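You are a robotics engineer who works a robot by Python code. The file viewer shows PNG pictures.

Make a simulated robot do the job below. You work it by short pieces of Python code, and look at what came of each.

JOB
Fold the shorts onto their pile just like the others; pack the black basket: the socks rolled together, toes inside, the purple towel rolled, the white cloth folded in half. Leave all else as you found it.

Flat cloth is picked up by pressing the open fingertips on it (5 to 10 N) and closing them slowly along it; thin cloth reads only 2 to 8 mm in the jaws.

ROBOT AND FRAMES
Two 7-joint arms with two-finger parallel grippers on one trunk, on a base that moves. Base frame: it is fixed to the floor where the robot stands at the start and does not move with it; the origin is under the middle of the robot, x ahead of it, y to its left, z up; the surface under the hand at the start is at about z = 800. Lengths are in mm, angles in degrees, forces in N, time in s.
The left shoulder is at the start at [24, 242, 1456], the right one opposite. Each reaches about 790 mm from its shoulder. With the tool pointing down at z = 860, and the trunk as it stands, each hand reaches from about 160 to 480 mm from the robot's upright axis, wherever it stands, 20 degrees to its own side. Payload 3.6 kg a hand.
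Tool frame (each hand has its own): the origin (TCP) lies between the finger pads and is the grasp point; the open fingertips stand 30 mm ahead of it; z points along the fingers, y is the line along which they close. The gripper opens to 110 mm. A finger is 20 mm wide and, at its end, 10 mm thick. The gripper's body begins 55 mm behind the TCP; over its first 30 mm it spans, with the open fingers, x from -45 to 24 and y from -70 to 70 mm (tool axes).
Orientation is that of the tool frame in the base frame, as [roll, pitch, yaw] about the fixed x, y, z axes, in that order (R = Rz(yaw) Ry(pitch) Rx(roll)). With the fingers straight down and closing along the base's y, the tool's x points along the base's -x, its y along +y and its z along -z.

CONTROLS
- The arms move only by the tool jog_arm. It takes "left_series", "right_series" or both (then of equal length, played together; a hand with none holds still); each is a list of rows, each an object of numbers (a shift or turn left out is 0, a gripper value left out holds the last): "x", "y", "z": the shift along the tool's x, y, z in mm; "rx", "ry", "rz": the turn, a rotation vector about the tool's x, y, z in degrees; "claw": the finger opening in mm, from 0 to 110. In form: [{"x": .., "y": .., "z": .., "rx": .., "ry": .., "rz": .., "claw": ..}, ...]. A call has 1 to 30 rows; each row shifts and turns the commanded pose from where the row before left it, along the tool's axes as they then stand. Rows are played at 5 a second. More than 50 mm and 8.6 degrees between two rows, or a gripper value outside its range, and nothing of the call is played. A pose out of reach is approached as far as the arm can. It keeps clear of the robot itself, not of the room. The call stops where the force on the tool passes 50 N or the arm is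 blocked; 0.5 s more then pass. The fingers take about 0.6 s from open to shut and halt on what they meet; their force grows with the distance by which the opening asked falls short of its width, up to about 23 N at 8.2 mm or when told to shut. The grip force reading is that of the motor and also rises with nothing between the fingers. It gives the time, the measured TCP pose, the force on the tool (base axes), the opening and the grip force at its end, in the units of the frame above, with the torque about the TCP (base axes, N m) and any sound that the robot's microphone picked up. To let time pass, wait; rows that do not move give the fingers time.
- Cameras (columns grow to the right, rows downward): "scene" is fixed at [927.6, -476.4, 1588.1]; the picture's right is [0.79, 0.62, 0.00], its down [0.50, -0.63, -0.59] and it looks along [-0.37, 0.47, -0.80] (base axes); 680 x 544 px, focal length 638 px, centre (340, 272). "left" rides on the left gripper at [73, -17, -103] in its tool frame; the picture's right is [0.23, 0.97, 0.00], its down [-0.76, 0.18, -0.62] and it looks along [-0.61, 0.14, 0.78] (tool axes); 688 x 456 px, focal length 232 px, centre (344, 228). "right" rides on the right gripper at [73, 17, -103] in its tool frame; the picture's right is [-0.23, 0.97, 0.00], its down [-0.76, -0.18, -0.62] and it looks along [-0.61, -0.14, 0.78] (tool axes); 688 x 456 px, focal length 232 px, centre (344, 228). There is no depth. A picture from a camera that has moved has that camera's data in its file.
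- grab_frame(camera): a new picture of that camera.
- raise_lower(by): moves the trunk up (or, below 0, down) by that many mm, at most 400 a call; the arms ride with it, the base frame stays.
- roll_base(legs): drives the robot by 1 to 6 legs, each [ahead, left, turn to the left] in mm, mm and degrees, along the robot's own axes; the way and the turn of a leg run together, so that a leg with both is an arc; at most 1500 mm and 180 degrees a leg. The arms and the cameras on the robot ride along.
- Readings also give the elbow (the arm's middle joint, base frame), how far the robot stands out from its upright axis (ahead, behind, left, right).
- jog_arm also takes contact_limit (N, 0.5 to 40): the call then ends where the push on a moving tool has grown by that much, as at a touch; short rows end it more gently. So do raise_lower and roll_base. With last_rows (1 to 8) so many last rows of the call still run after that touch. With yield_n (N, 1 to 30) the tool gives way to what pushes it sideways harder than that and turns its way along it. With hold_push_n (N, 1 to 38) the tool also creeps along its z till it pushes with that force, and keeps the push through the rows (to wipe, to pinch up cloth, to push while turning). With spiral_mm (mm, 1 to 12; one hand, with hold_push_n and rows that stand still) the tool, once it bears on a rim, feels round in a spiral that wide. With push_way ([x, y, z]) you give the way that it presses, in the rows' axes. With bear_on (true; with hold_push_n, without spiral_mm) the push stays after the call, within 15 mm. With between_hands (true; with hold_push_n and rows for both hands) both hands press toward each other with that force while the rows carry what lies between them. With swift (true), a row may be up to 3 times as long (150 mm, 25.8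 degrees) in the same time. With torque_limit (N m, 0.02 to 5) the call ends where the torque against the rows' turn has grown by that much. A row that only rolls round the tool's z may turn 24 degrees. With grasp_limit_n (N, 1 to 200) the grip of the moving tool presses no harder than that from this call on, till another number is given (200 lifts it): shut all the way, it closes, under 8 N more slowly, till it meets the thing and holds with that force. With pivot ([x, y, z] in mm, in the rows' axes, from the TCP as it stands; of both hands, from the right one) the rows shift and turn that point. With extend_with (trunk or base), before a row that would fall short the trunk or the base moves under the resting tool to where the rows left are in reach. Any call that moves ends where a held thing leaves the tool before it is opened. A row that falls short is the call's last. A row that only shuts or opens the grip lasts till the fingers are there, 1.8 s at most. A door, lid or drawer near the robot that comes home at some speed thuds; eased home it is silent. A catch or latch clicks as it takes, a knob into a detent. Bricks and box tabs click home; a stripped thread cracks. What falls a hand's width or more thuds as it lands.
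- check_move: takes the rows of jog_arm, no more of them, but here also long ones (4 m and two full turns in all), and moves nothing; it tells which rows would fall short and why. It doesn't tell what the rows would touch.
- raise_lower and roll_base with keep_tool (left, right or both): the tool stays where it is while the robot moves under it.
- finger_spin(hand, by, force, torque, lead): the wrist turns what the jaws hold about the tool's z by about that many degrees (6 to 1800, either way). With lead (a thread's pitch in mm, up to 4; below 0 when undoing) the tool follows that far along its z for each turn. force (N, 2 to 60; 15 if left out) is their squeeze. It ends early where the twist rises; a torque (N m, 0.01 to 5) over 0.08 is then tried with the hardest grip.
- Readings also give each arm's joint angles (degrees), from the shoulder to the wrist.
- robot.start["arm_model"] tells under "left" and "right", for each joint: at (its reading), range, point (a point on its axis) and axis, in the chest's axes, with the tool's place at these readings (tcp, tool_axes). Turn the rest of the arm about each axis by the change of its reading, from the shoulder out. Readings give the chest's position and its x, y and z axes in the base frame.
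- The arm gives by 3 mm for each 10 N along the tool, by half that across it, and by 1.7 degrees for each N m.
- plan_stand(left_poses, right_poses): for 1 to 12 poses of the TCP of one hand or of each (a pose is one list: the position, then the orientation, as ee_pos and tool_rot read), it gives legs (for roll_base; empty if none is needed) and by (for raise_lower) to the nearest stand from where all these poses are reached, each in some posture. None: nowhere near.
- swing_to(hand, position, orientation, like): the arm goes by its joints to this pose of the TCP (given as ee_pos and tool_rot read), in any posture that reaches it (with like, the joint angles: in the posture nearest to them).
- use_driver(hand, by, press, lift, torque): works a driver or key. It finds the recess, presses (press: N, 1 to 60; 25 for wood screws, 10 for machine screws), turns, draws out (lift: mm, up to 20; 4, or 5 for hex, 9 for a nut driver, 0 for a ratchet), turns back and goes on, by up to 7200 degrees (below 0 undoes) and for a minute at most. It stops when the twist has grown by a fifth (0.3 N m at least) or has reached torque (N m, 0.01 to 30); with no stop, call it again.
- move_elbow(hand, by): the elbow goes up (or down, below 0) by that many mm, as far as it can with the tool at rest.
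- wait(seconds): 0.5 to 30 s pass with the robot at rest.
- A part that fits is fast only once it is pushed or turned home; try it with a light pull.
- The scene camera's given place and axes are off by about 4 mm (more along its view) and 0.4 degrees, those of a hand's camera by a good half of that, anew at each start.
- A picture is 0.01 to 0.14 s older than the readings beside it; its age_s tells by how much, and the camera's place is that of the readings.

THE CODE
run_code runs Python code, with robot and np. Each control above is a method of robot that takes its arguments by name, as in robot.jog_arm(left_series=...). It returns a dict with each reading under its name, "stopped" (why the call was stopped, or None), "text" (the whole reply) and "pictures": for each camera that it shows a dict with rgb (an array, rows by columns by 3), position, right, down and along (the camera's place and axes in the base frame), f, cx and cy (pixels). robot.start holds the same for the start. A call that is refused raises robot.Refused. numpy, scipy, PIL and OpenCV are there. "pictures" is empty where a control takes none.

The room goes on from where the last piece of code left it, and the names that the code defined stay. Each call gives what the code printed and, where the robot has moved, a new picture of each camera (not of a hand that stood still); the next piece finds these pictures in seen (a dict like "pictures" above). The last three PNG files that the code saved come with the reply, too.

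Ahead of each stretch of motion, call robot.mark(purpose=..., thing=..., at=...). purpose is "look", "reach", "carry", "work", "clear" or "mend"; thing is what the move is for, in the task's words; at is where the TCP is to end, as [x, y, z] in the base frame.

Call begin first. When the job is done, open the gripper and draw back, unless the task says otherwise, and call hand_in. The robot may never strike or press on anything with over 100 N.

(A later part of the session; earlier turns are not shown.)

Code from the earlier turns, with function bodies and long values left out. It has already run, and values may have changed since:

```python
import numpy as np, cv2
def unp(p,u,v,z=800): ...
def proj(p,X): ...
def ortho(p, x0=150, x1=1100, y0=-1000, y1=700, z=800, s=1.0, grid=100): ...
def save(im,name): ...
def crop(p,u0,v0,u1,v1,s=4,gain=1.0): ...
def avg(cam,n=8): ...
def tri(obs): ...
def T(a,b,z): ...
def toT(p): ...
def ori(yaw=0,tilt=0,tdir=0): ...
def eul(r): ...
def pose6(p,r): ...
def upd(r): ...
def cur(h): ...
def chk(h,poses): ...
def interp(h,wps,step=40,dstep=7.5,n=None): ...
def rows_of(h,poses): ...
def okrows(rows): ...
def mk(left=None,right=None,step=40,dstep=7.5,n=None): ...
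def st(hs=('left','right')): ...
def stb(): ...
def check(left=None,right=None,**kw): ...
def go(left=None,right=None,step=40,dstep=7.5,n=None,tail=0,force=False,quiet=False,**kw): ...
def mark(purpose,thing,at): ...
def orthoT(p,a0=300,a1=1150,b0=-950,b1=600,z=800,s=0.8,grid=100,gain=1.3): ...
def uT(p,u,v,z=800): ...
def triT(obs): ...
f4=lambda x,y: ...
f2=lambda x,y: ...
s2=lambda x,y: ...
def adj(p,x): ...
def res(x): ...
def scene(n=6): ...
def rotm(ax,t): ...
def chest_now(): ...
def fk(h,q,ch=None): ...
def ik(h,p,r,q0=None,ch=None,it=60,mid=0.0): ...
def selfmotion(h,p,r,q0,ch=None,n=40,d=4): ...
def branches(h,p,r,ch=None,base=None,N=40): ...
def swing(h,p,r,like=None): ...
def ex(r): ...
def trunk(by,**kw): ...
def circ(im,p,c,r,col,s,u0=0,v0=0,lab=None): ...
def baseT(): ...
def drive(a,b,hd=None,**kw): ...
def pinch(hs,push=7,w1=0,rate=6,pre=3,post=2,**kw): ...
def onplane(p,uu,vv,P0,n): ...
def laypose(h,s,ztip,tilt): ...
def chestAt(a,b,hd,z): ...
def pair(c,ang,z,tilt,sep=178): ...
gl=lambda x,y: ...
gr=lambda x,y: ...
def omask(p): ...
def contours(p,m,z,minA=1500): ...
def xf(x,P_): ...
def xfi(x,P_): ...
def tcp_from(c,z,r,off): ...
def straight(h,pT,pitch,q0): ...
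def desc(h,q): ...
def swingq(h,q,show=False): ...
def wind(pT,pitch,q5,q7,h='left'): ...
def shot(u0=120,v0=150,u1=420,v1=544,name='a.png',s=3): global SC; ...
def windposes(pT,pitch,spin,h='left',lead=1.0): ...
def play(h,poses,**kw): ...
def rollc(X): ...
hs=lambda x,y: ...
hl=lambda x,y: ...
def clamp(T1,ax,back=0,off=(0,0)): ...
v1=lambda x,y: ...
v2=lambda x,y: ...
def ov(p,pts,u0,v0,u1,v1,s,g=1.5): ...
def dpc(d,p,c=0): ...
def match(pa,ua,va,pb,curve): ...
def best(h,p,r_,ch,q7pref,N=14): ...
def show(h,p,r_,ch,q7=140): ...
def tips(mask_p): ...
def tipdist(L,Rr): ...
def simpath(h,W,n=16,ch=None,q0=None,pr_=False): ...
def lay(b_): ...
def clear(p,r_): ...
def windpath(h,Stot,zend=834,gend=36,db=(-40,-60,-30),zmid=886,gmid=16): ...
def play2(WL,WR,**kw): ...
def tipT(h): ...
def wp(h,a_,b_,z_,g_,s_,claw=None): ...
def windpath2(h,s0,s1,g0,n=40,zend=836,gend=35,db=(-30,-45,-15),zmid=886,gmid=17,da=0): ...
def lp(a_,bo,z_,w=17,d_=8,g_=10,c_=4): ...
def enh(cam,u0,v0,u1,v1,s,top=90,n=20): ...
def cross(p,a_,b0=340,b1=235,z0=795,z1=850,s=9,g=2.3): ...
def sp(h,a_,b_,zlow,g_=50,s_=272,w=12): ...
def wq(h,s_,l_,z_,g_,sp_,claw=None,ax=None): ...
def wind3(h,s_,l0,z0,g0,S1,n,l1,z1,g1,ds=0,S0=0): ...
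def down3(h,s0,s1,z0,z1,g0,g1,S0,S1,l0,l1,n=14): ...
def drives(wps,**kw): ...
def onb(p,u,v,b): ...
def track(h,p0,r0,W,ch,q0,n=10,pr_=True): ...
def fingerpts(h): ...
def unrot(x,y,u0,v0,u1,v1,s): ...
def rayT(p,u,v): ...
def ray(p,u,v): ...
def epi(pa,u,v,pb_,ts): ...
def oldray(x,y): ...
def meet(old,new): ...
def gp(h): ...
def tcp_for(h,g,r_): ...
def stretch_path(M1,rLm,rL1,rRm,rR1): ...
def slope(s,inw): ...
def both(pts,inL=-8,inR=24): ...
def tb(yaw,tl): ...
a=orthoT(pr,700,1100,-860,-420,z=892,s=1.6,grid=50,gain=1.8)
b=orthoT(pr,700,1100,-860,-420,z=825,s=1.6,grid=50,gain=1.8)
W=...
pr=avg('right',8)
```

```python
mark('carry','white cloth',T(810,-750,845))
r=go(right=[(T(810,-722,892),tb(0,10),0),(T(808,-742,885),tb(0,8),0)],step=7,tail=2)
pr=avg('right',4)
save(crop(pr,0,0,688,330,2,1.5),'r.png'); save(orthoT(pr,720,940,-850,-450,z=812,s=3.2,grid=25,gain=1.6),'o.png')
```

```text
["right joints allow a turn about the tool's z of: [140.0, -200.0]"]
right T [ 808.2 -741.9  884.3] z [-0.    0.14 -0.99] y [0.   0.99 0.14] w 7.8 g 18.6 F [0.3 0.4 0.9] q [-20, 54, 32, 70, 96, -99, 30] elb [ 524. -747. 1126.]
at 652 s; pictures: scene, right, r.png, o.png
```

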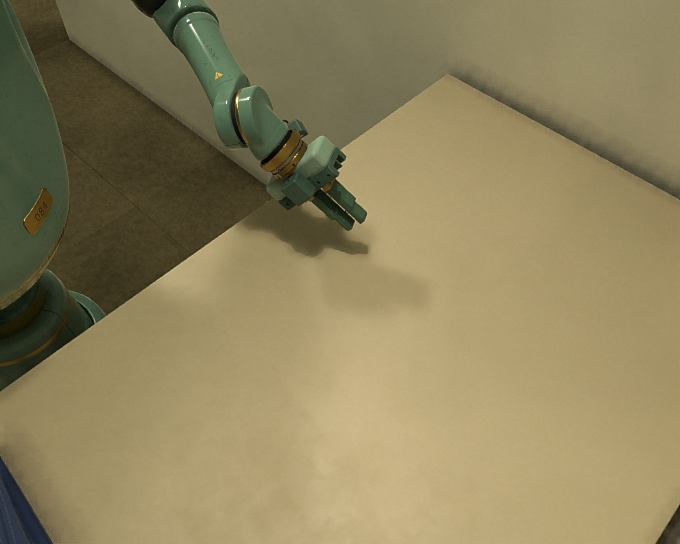

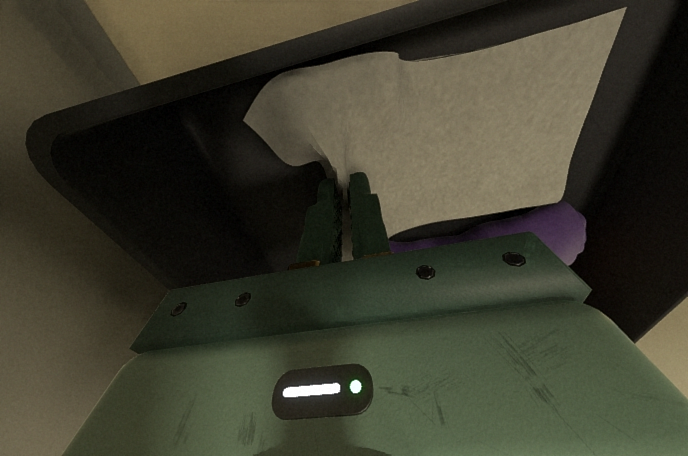

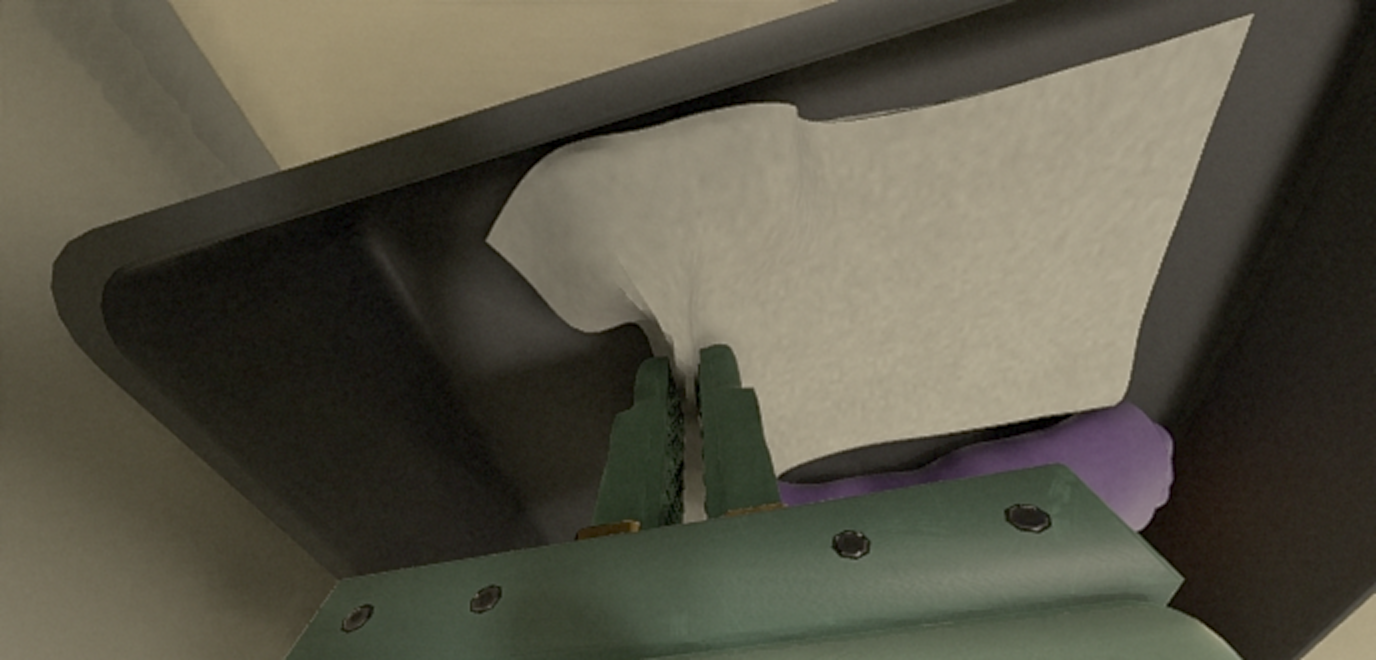

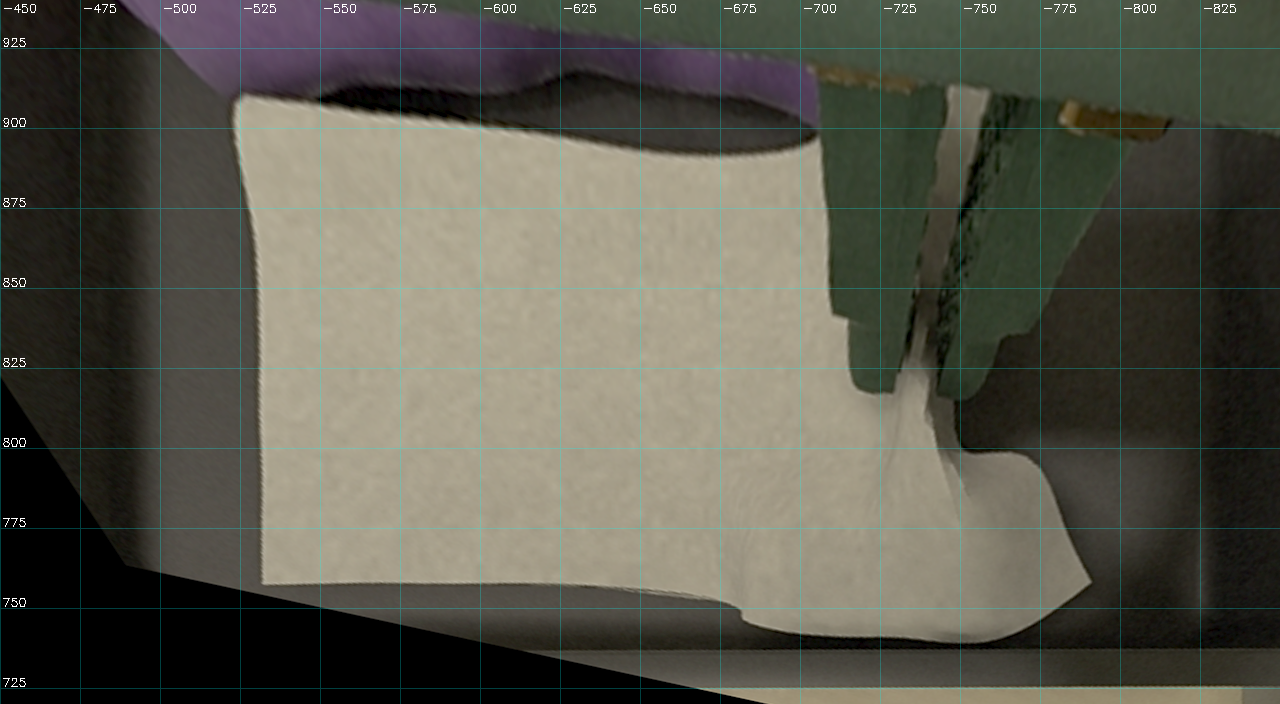

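```python
mark('carry','white cloth',T(810,-750,843))
r=go(right=[(T(809,-748,862),tb(0,3),0),(T(810,-751,849),tb(0,0),0)],step=7,quiet=True)
r=go(right=[(T(810,-751,840),tb(0,0),0)],step=2,contact_limit=2.5)
pr=avg('right',3)
save(crop(pr,0,0,688,330,2,1.5),'r.png')
```

```text
["right joints allow a turn about the tool's z of: [220.0, -200.0]"]
STOPPED stopped in row 4 (right hand): the force on the tool changed by as much as was asked; the commanded pose now lies on the row's line, as far along as the tool got
["right joints allow a turn about the tool's z of: [220.0, -200.0]", "stopped in row 4 (right hand): the force on the tool changed by as much as was asked; the commanded pose now lies on the row's line, as far along as the tool got"]
right T [ 810.  -750.7  846.6] z [ 0. -0. -1.] y [ 0.  1. -0.] w 7.7 g 18.4 F [0.5 0.2 2.4] q [-15, 52, 24, 67, 84, -92, 29] elb [ 531. -735. 1115.]
at 655 s; pictures: scene, right, r.png
```

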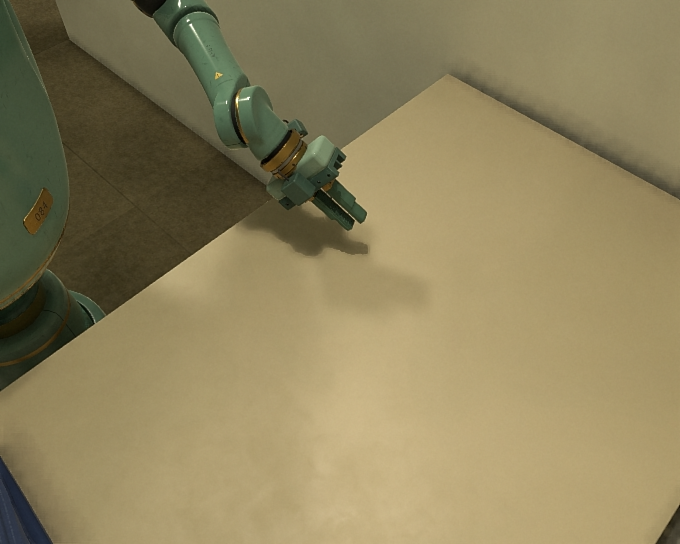

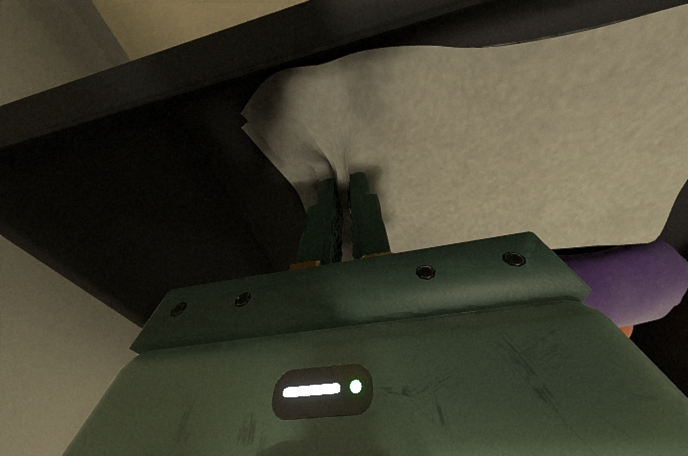

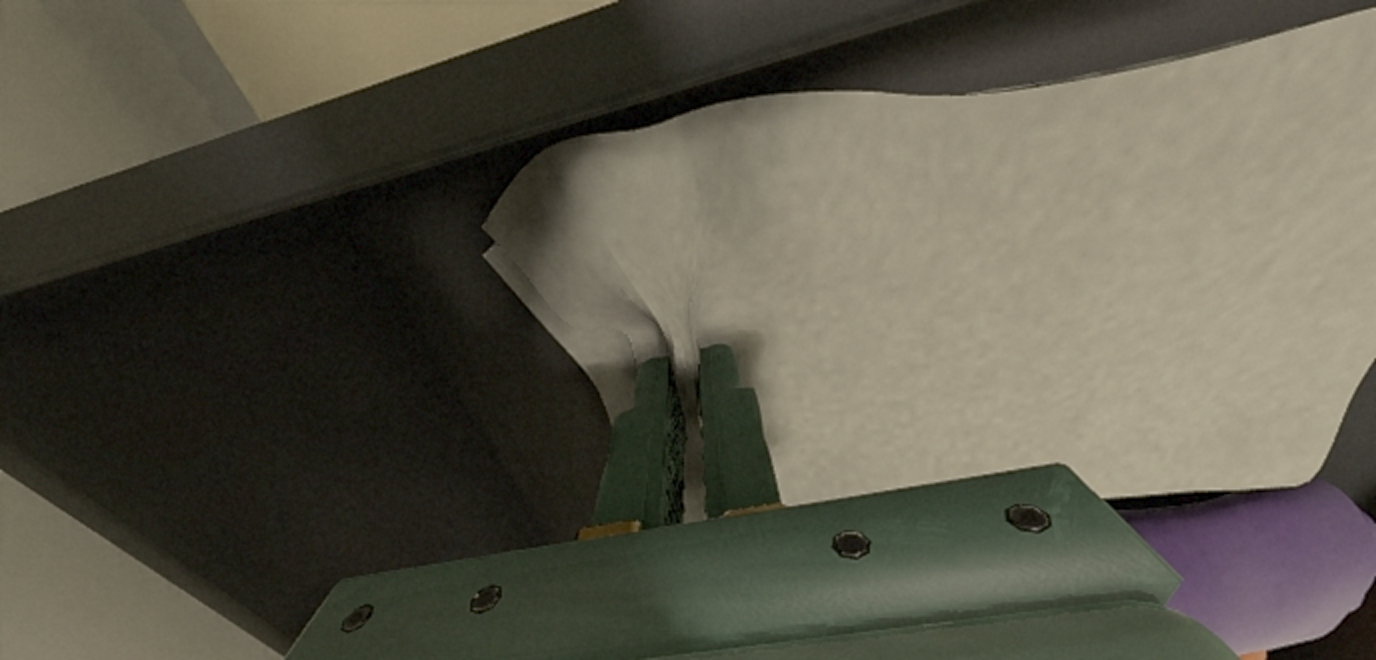

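```python
mark('clear','white cloth',T(790,-700,1010))
r=upd(robot.jog_arm(right_series=[{'claw':c} for c in (14,20,26,32,38,44,48)]+[{'claw':48}],hold_push_n=2.5)); ex(r); st(['right'])
r=go(right=[(T(810,-750,875),tb(0,0),48),(T(805,-735,940),tb(0,4),48),(T(795,-690,1010),tb(0,10),48)],step=22,tail=2)
pr=avg('right',6)
save(crop(pr,0,0,688,330,2,1.5),'r.png'); save(orthoT(pr,720,1000,-850,-450,z=814,s=3.2,grid=25,gain=1.6),'o.png')
```

```text
right T [ 810.2 -750.5  844.6] z [-0. -0. -1.] y [ 0.  1. -0.] w 48.0 g 0.0 F [ 0.  -0.3  1.3] q [-15, 52, 24, 67, 84, -92, 29] elb [ 532. -734. 1114.]
["right joints allow a turn about the tool's z of: [120.0, -250.0]"]
right T [ 794.7 -691.3 1010.2] z [-0.    0.18 -0.98] y [-0.    0.98  0.18] w 48.0 g 0.1 F [-0.1 -0.   1. ] q [-38, 60, 50, 94, 116, -113, 54] elb [ 512. -781. 1181.]
at 659 s; pictures: scene, right, r.png, o.png
```

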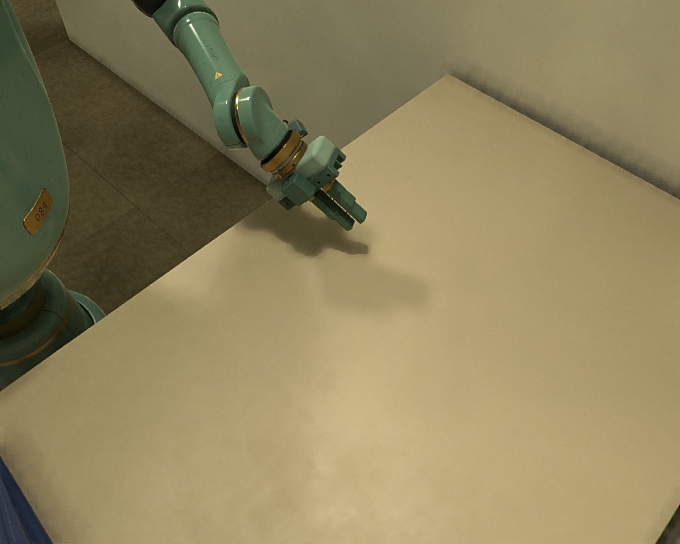

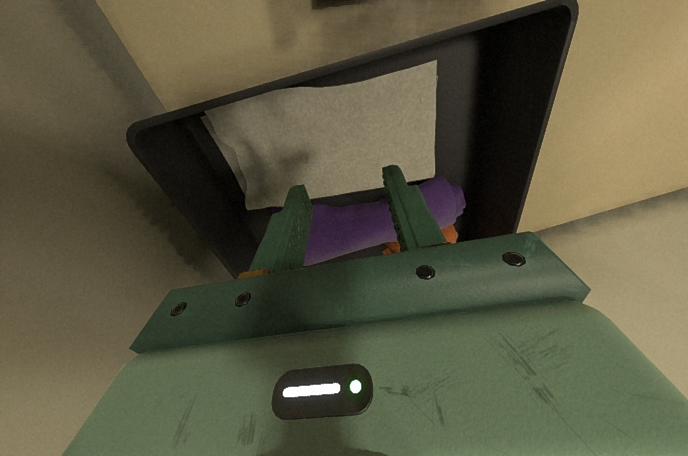

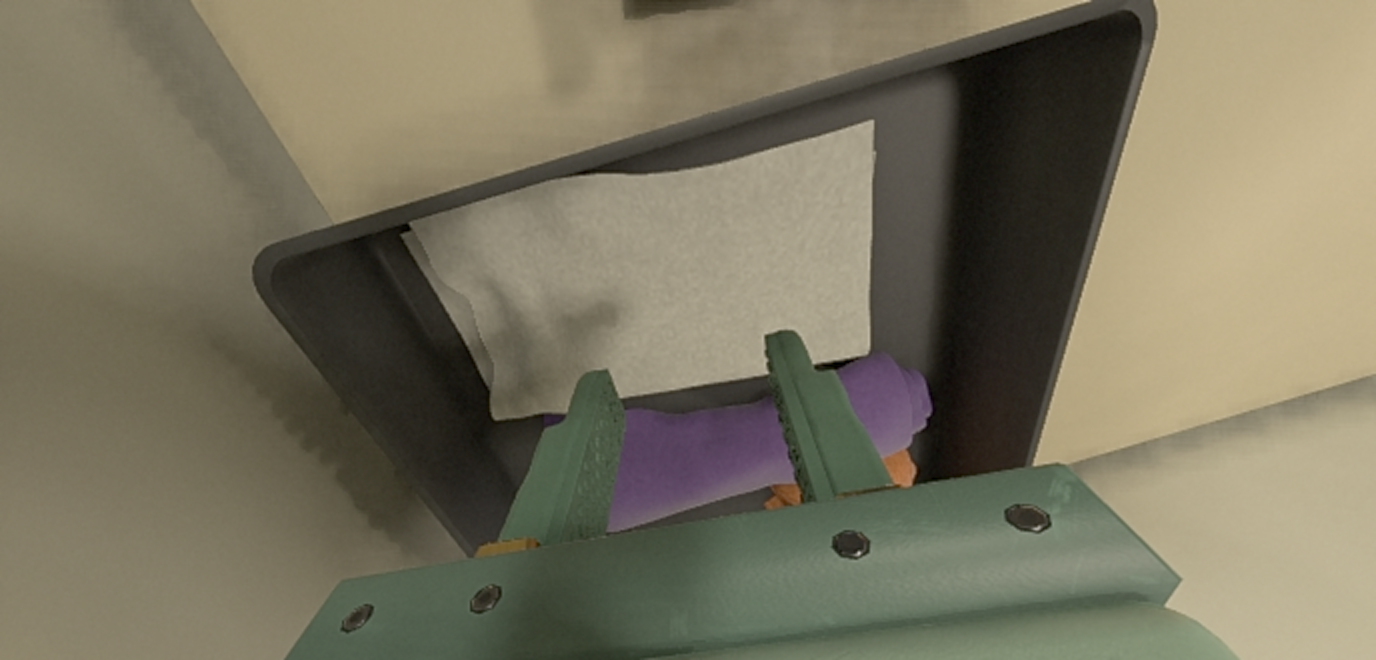

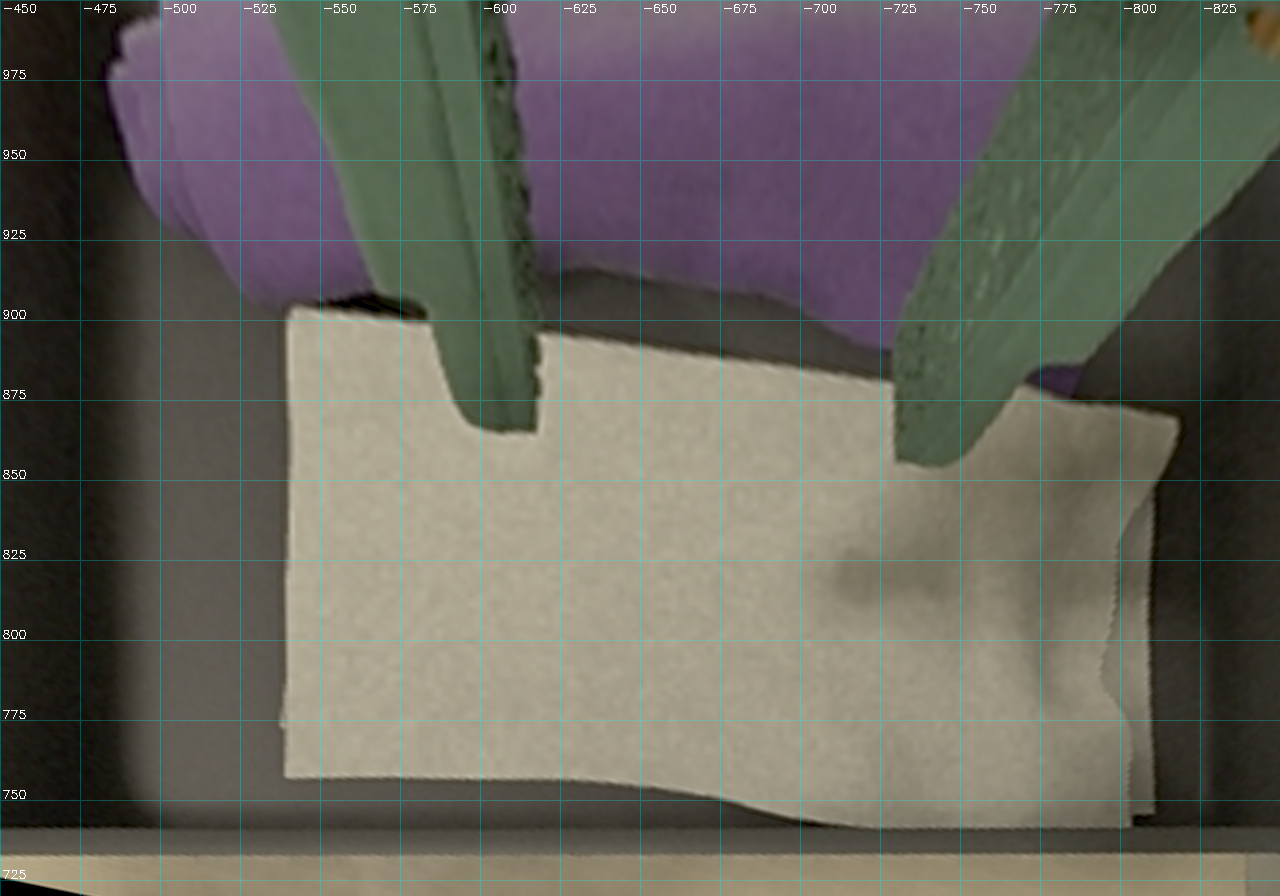

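```python
pr=avg('right',30)
a=crop(pr,190,90,310,220,6,1.6); b=crop(pr,380,45,480,175,6,1.6)
save(np.hstack([a,b]),'r.png')
save(crop(pr,240,150,500,280,5,1.8),'t.png')
```

```text
at 659 s; pictures: r.png, t.png
```

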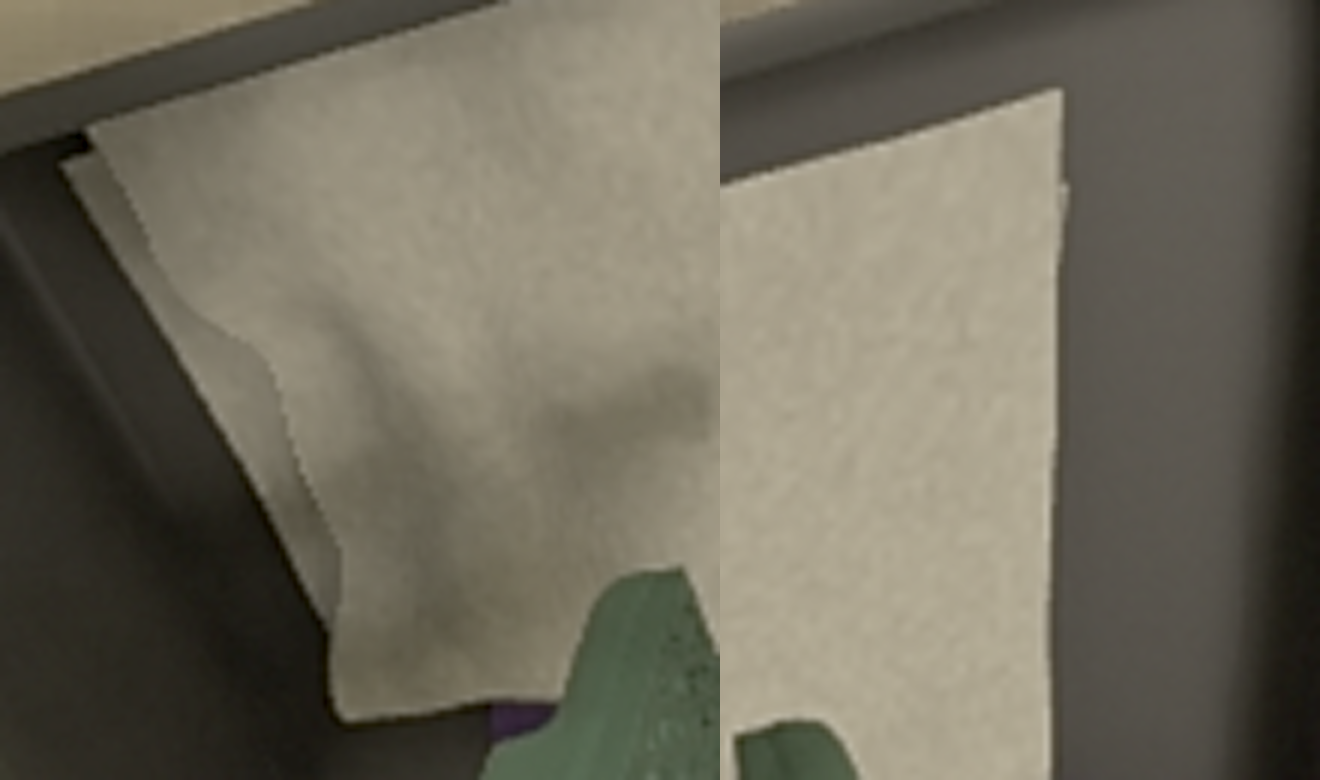

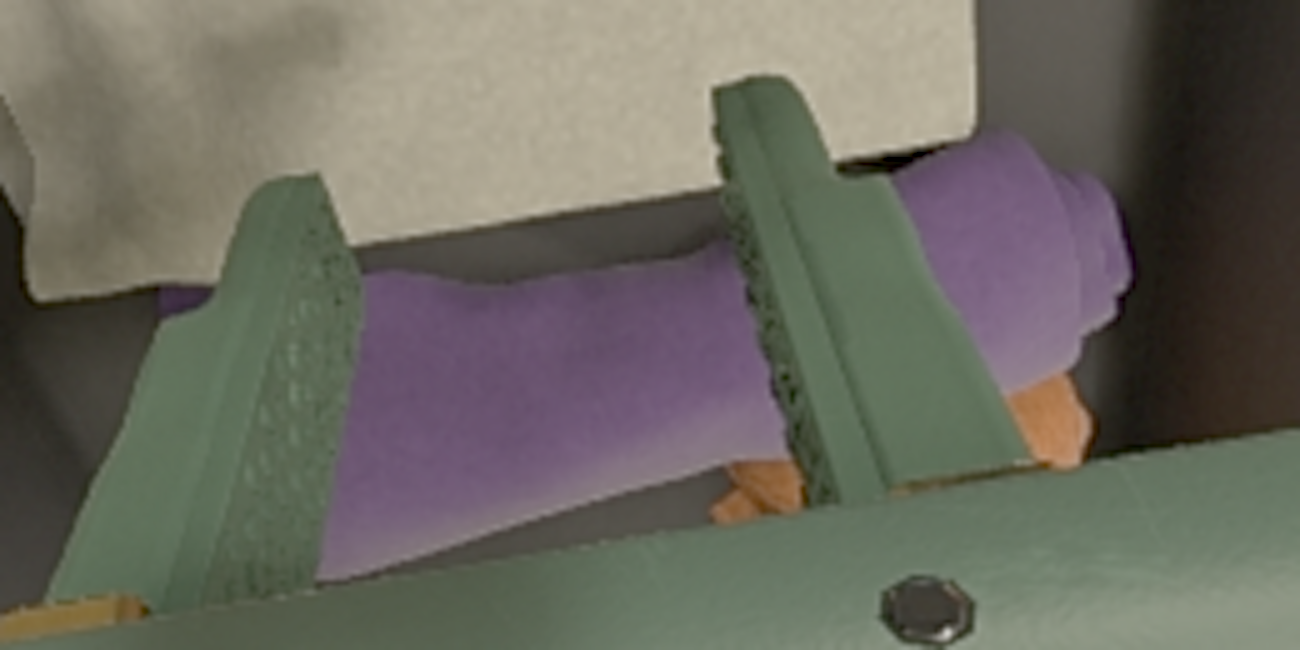

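```python
for W in ([(T(830,-560,1090),ori(0,28,20),100)],[(T(850,-600,1070),ori(0,28,10),100)],[(T(840,-560,1060),ori(15,30,20),100)]):
    print(check(right=W)); simpath('right',W,n=3,pr_=True)
    p,r_=W[-1][0],W[-1][1]; M=r_.as_matrix()
    pc=dict(position=p+M@[73,17,-103],right=M@[-0.23,0.97,0],down=M@[-0.76,-0.18,-0.62],along=M@[-0.61,-0.14,0.78],f=232,cx=344,cy=228)
    print(np.round(proj(pc,np.array([T(750,-480,810),T(750,-820,810),T(1085,-480,810),T(1085,-820,810),T(930,-790,830)]))[:2]).T.tolist())
```

```text
every row is in reach
   0.2 [-36, 59, 51, 105, 109, -108, 61] tcp [ 806. -648. 1037.] elb [ 510. -780. 1176.] dir 49 pitch -77 cam -131 px [-188.  923.]
   0.2 [-34, 60, 49, 114, 101, -103, 68] tcp [ 818. -604. 1063.] elb [ 518. -777. 1175.] dir 29 pitch -70 cam -151 px [-132.  878.]
   0.2 [-31, 63, 45, 121, 92, -98, 75] tcp [ 830. -560. 1090.] elb [ 534. -773. 1181.] dir 20 pitch -62 cam -160 px [-73. 831.]
[[332.0, -169.0], [-64.0, -16.0], [367.0, 149.0], [214.0, 200.0], [161.0, 149.0]]
every row is in reach
   0.1 [-36, 59, 50, 103, 107, -108, 58] tcp [ 813. -661. 1030.] elb [ 512. -779. 1174.] dir 43 pitch -78 cam -137 px [-200.  953.]
   0.1 [-33, 59, 48, 110, 97, -103, 63] tcp [ 832. -631. 1050.] elb [ 517. -775. 1169.] dir 20 pitch -71 cam -160 px [-156.  940.]
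   0.1 [-29, 60, 44, 115, 86, -97, 68] tcp [ 850. -600. 1070.] elb [ 527. -770. 1169.] dir 10 pitch -62 cam -170 px [-109.  926.]
[[428.0, -294.0], [-47.0, -82.0], [403.0, 136.0], [237.0, 184.0], [189.0, 126.0]]
every row is in reach
   0.2 [-34, 58, 48, 105, 106, -107, 55] tcp [ 810. -648. 1027.] elb [ 511. -777. 1169.] dir 45 pitch -77 cam -140 px [-176.  924.]
   0.2 [-30, 58, 44, 113, 96, -101, 55] tcp [ 825. -604. 1043.] elb [ 516. -770. 1159.] dir 27 pitch -69 cam -163 px [-108.  883.]
   0.2 [-25, 58, 38, 119, 84, -95, 55] tcp [ 840. -560. 1060.] elb [ 527. -761. 1152.] dir 20 pitch -60 cam -175 px [-41. 841.]
[[415.0, -202.0], [-288.0, -293.0], [356.0, 155.0], [169.0, 169.0], [111.0, 96.0]]
at 659 s; pictures: scene
```

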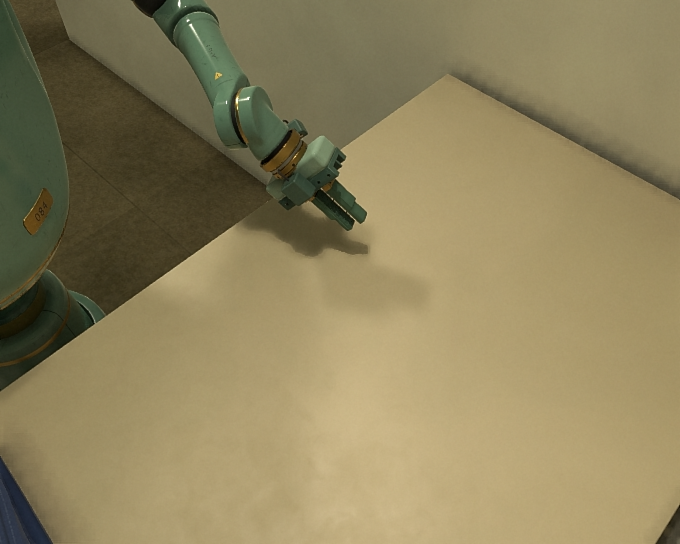

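```python
W=[(T(800,-600,1070),ori(0,18,10),100)]
print(check(right=W)); print(simpath('right',W,n=3,pr_=True))
mark('clear','white cloth',W[-1][0])
r=go(right=W,step=25,tail=1)
pr=avg('right',20)
save(crop(pr,80,0,520,280,3,1.7),'r.png'); save(orthoT(pr,700,1120,-860,-440,z=825,s=2.5,grid=50,gain=1.7),'o.png')
```

```text
every row is in reach
   0.1 [-39, 59, 52, 104, 110, -111, 61] tcp [ 796. -661. 1030.] elb [ 507. -783. 1180.] dir 53 pitch -80 cam -127 px [-210.  926.]
   0.1 [-39, 60, 52, 113, 105, -109, 69] tcp [ 798. -630. 1050.] elb [ 509. -783. 1182.] dir 25 pitch -77 cam -155 px [-177.  885.]
   0.1 [-39, 62, 51, 121, 99, -108, 77] tcp [ 800. -600. 1070.] elb [ 518. -783. 1189.] dir 10 pitch -72 cam -170 px [-144.  844.]
(np.float64(0.10574087803913679), array([ -38.71660859,   62.14899122,   50.70498192,  120.57618442,
         99.19146054, -107.63420406,   76.55831694]))
["right joints allow a turn about the tool's z of: [90.0, -250.0]"]
right T [ 799.2 -600.  1069.9] z [ 0.31  0.06 -0.95] y [-0.01  1.    0.06] w 100.0 g 0.1 F [ 0.1 -0.2  0.7] q [-38, 61, 51, 121, 99, -109, 77] elb [ 517. -782. 1185.]
at 661 s; pictures: scene, right, r.png, o.png
```

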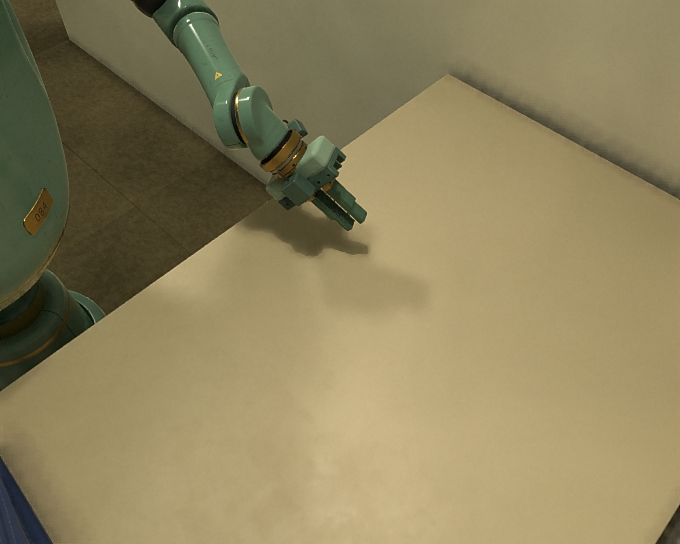

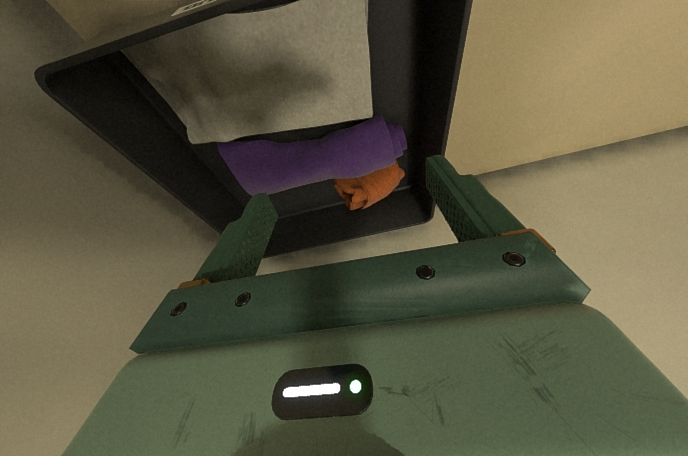

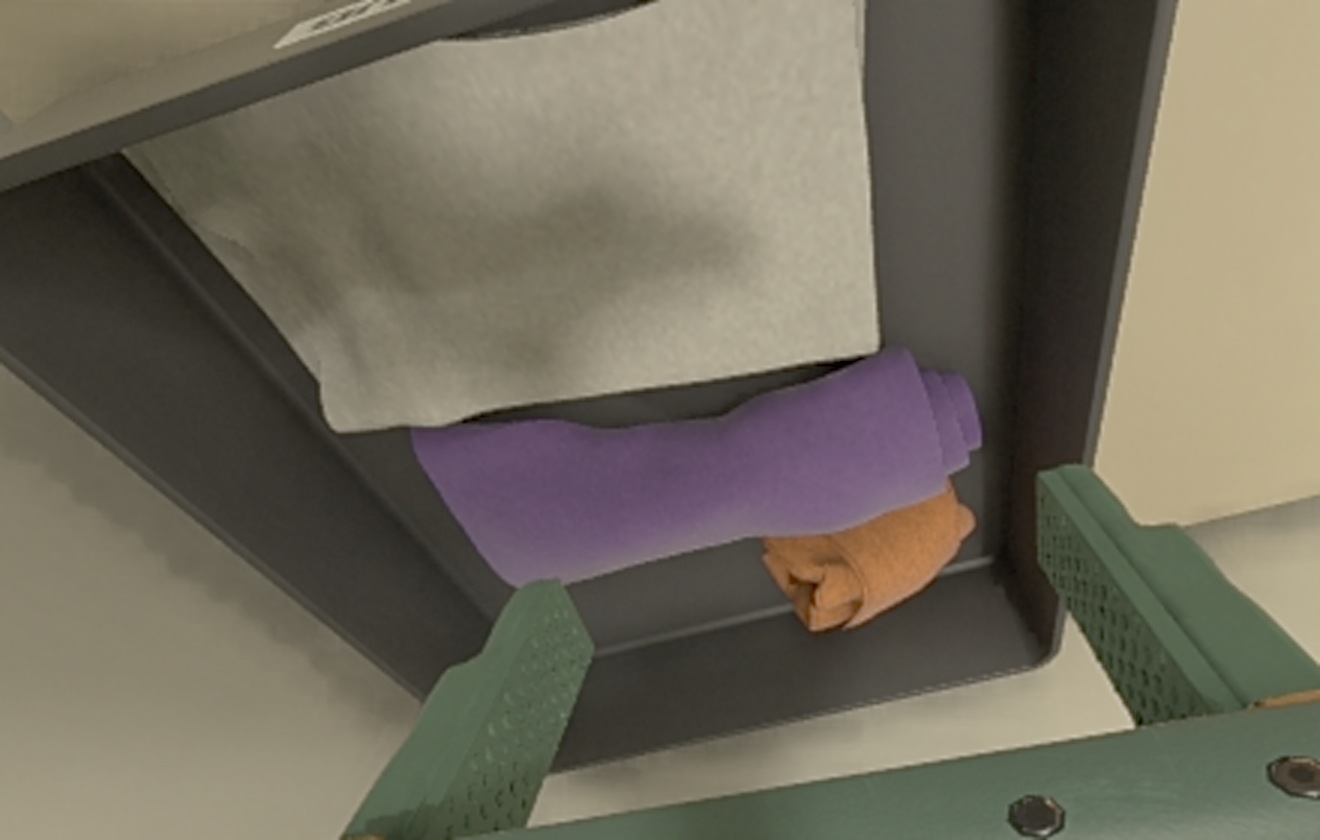

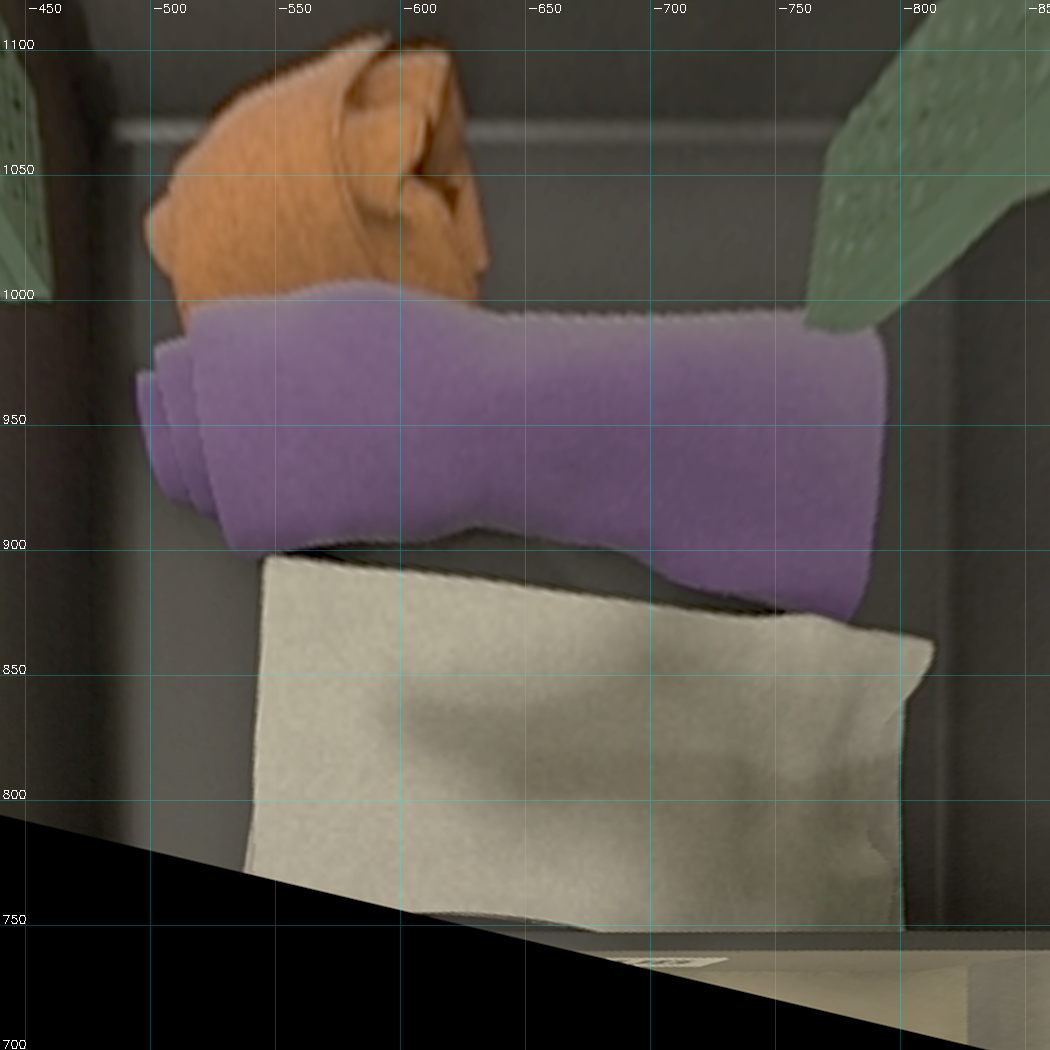

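```python
mark('clear','black basket',cur('right')[0]+T(-200,0,0))
upd(robot.jog_arm(left_series=[{'z':-20,'claw':55},{'z':-20,'claw':90}]))
a0,b0,h0=baseT(); drive(a0-200,b0+20)
pr=avg('right',12)
save(crop(pr,0,0,688,300,2,1.6),'r.png'); save(orthoT(pr,500,1120,-860,-400,z=850,s=1.6,grid=50,gain=1.6),'o.png')
```

```text
left T [311.7  94.8 918.8] z [ 0.68  0.3  -0.67] y [0.55 0.38 0.74] w 90.2 g 0.1 F [-0.1 -0.   0.2] q [26, 44, -58, 115, 20, -68, -5] elb [ -91.  132. 1077.]
right T [ 603.4 -581.3 1068.9] z [ 0.3   0.06 -0.95] y [-0.01  1.    0.06] w 100.0 g 0.1 F [-0.3 -0.4  1. ] q [-38, 61, 51, 121, 99, -109, 77] elb [ 319. -763. 1184.]
base [  41.3 -316.2    0. ] hd 35.2 chest [  62. -302. 1295.] bow 4.0 trunk [-408.0, 355.0] out [520.0, 310.0, 510.0, 600.0] t 663.4
at 663 s; pictures: scene, right, left, r.png, o.png
```

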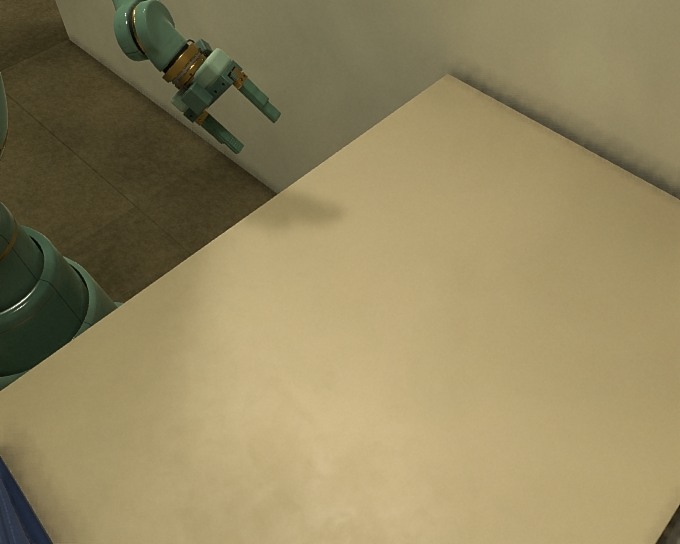

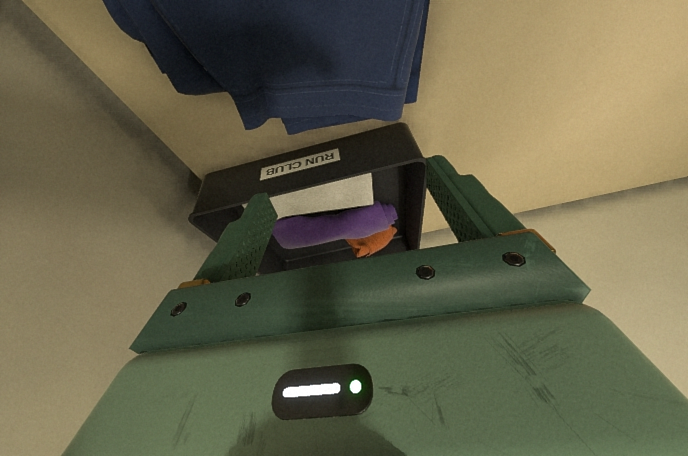

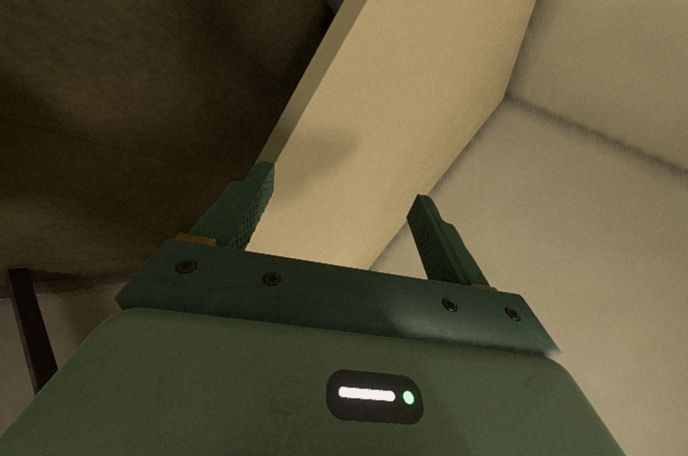

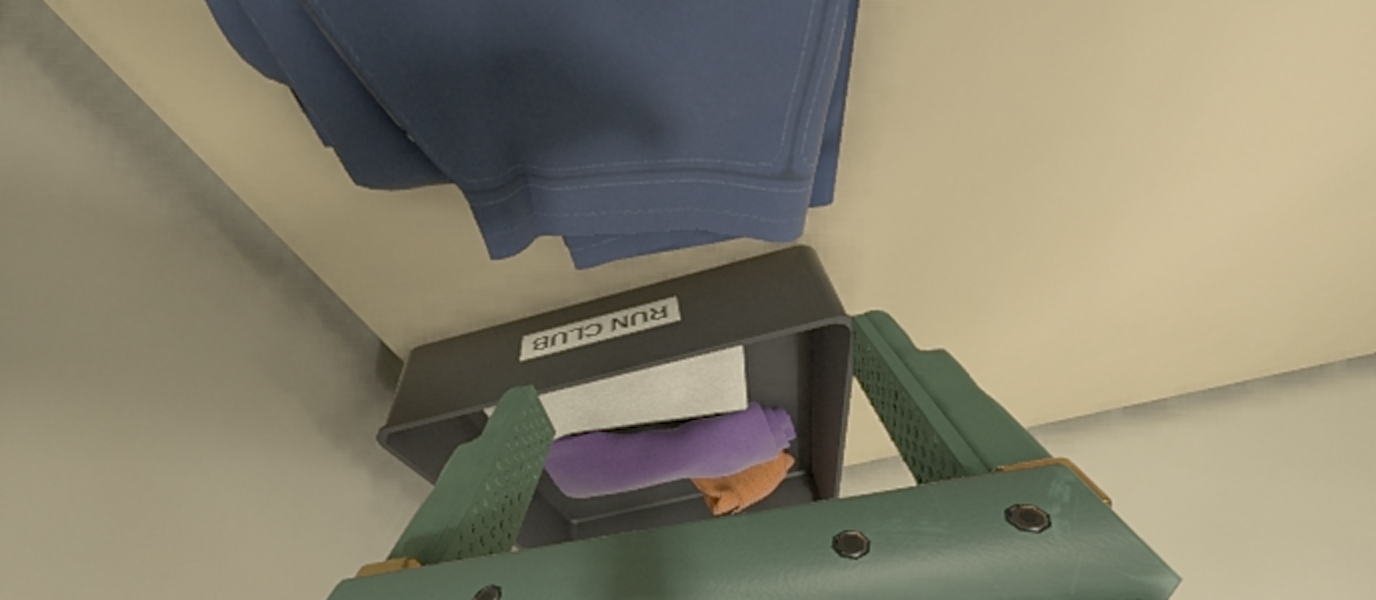

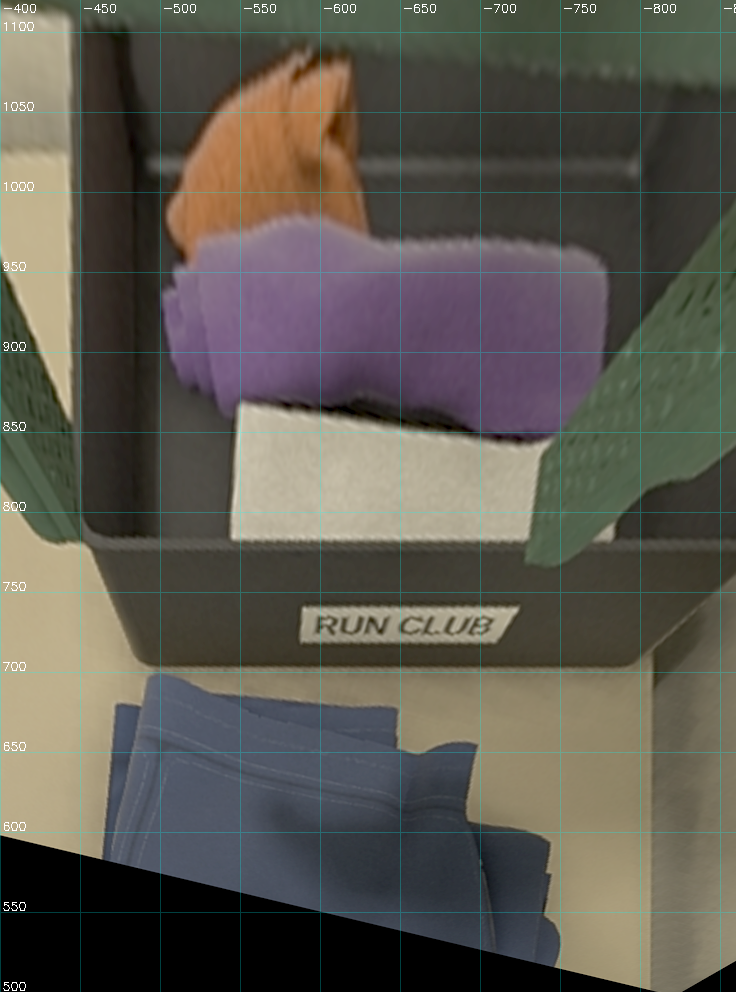

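Request:
hand_in()

```text
Handed in.
```

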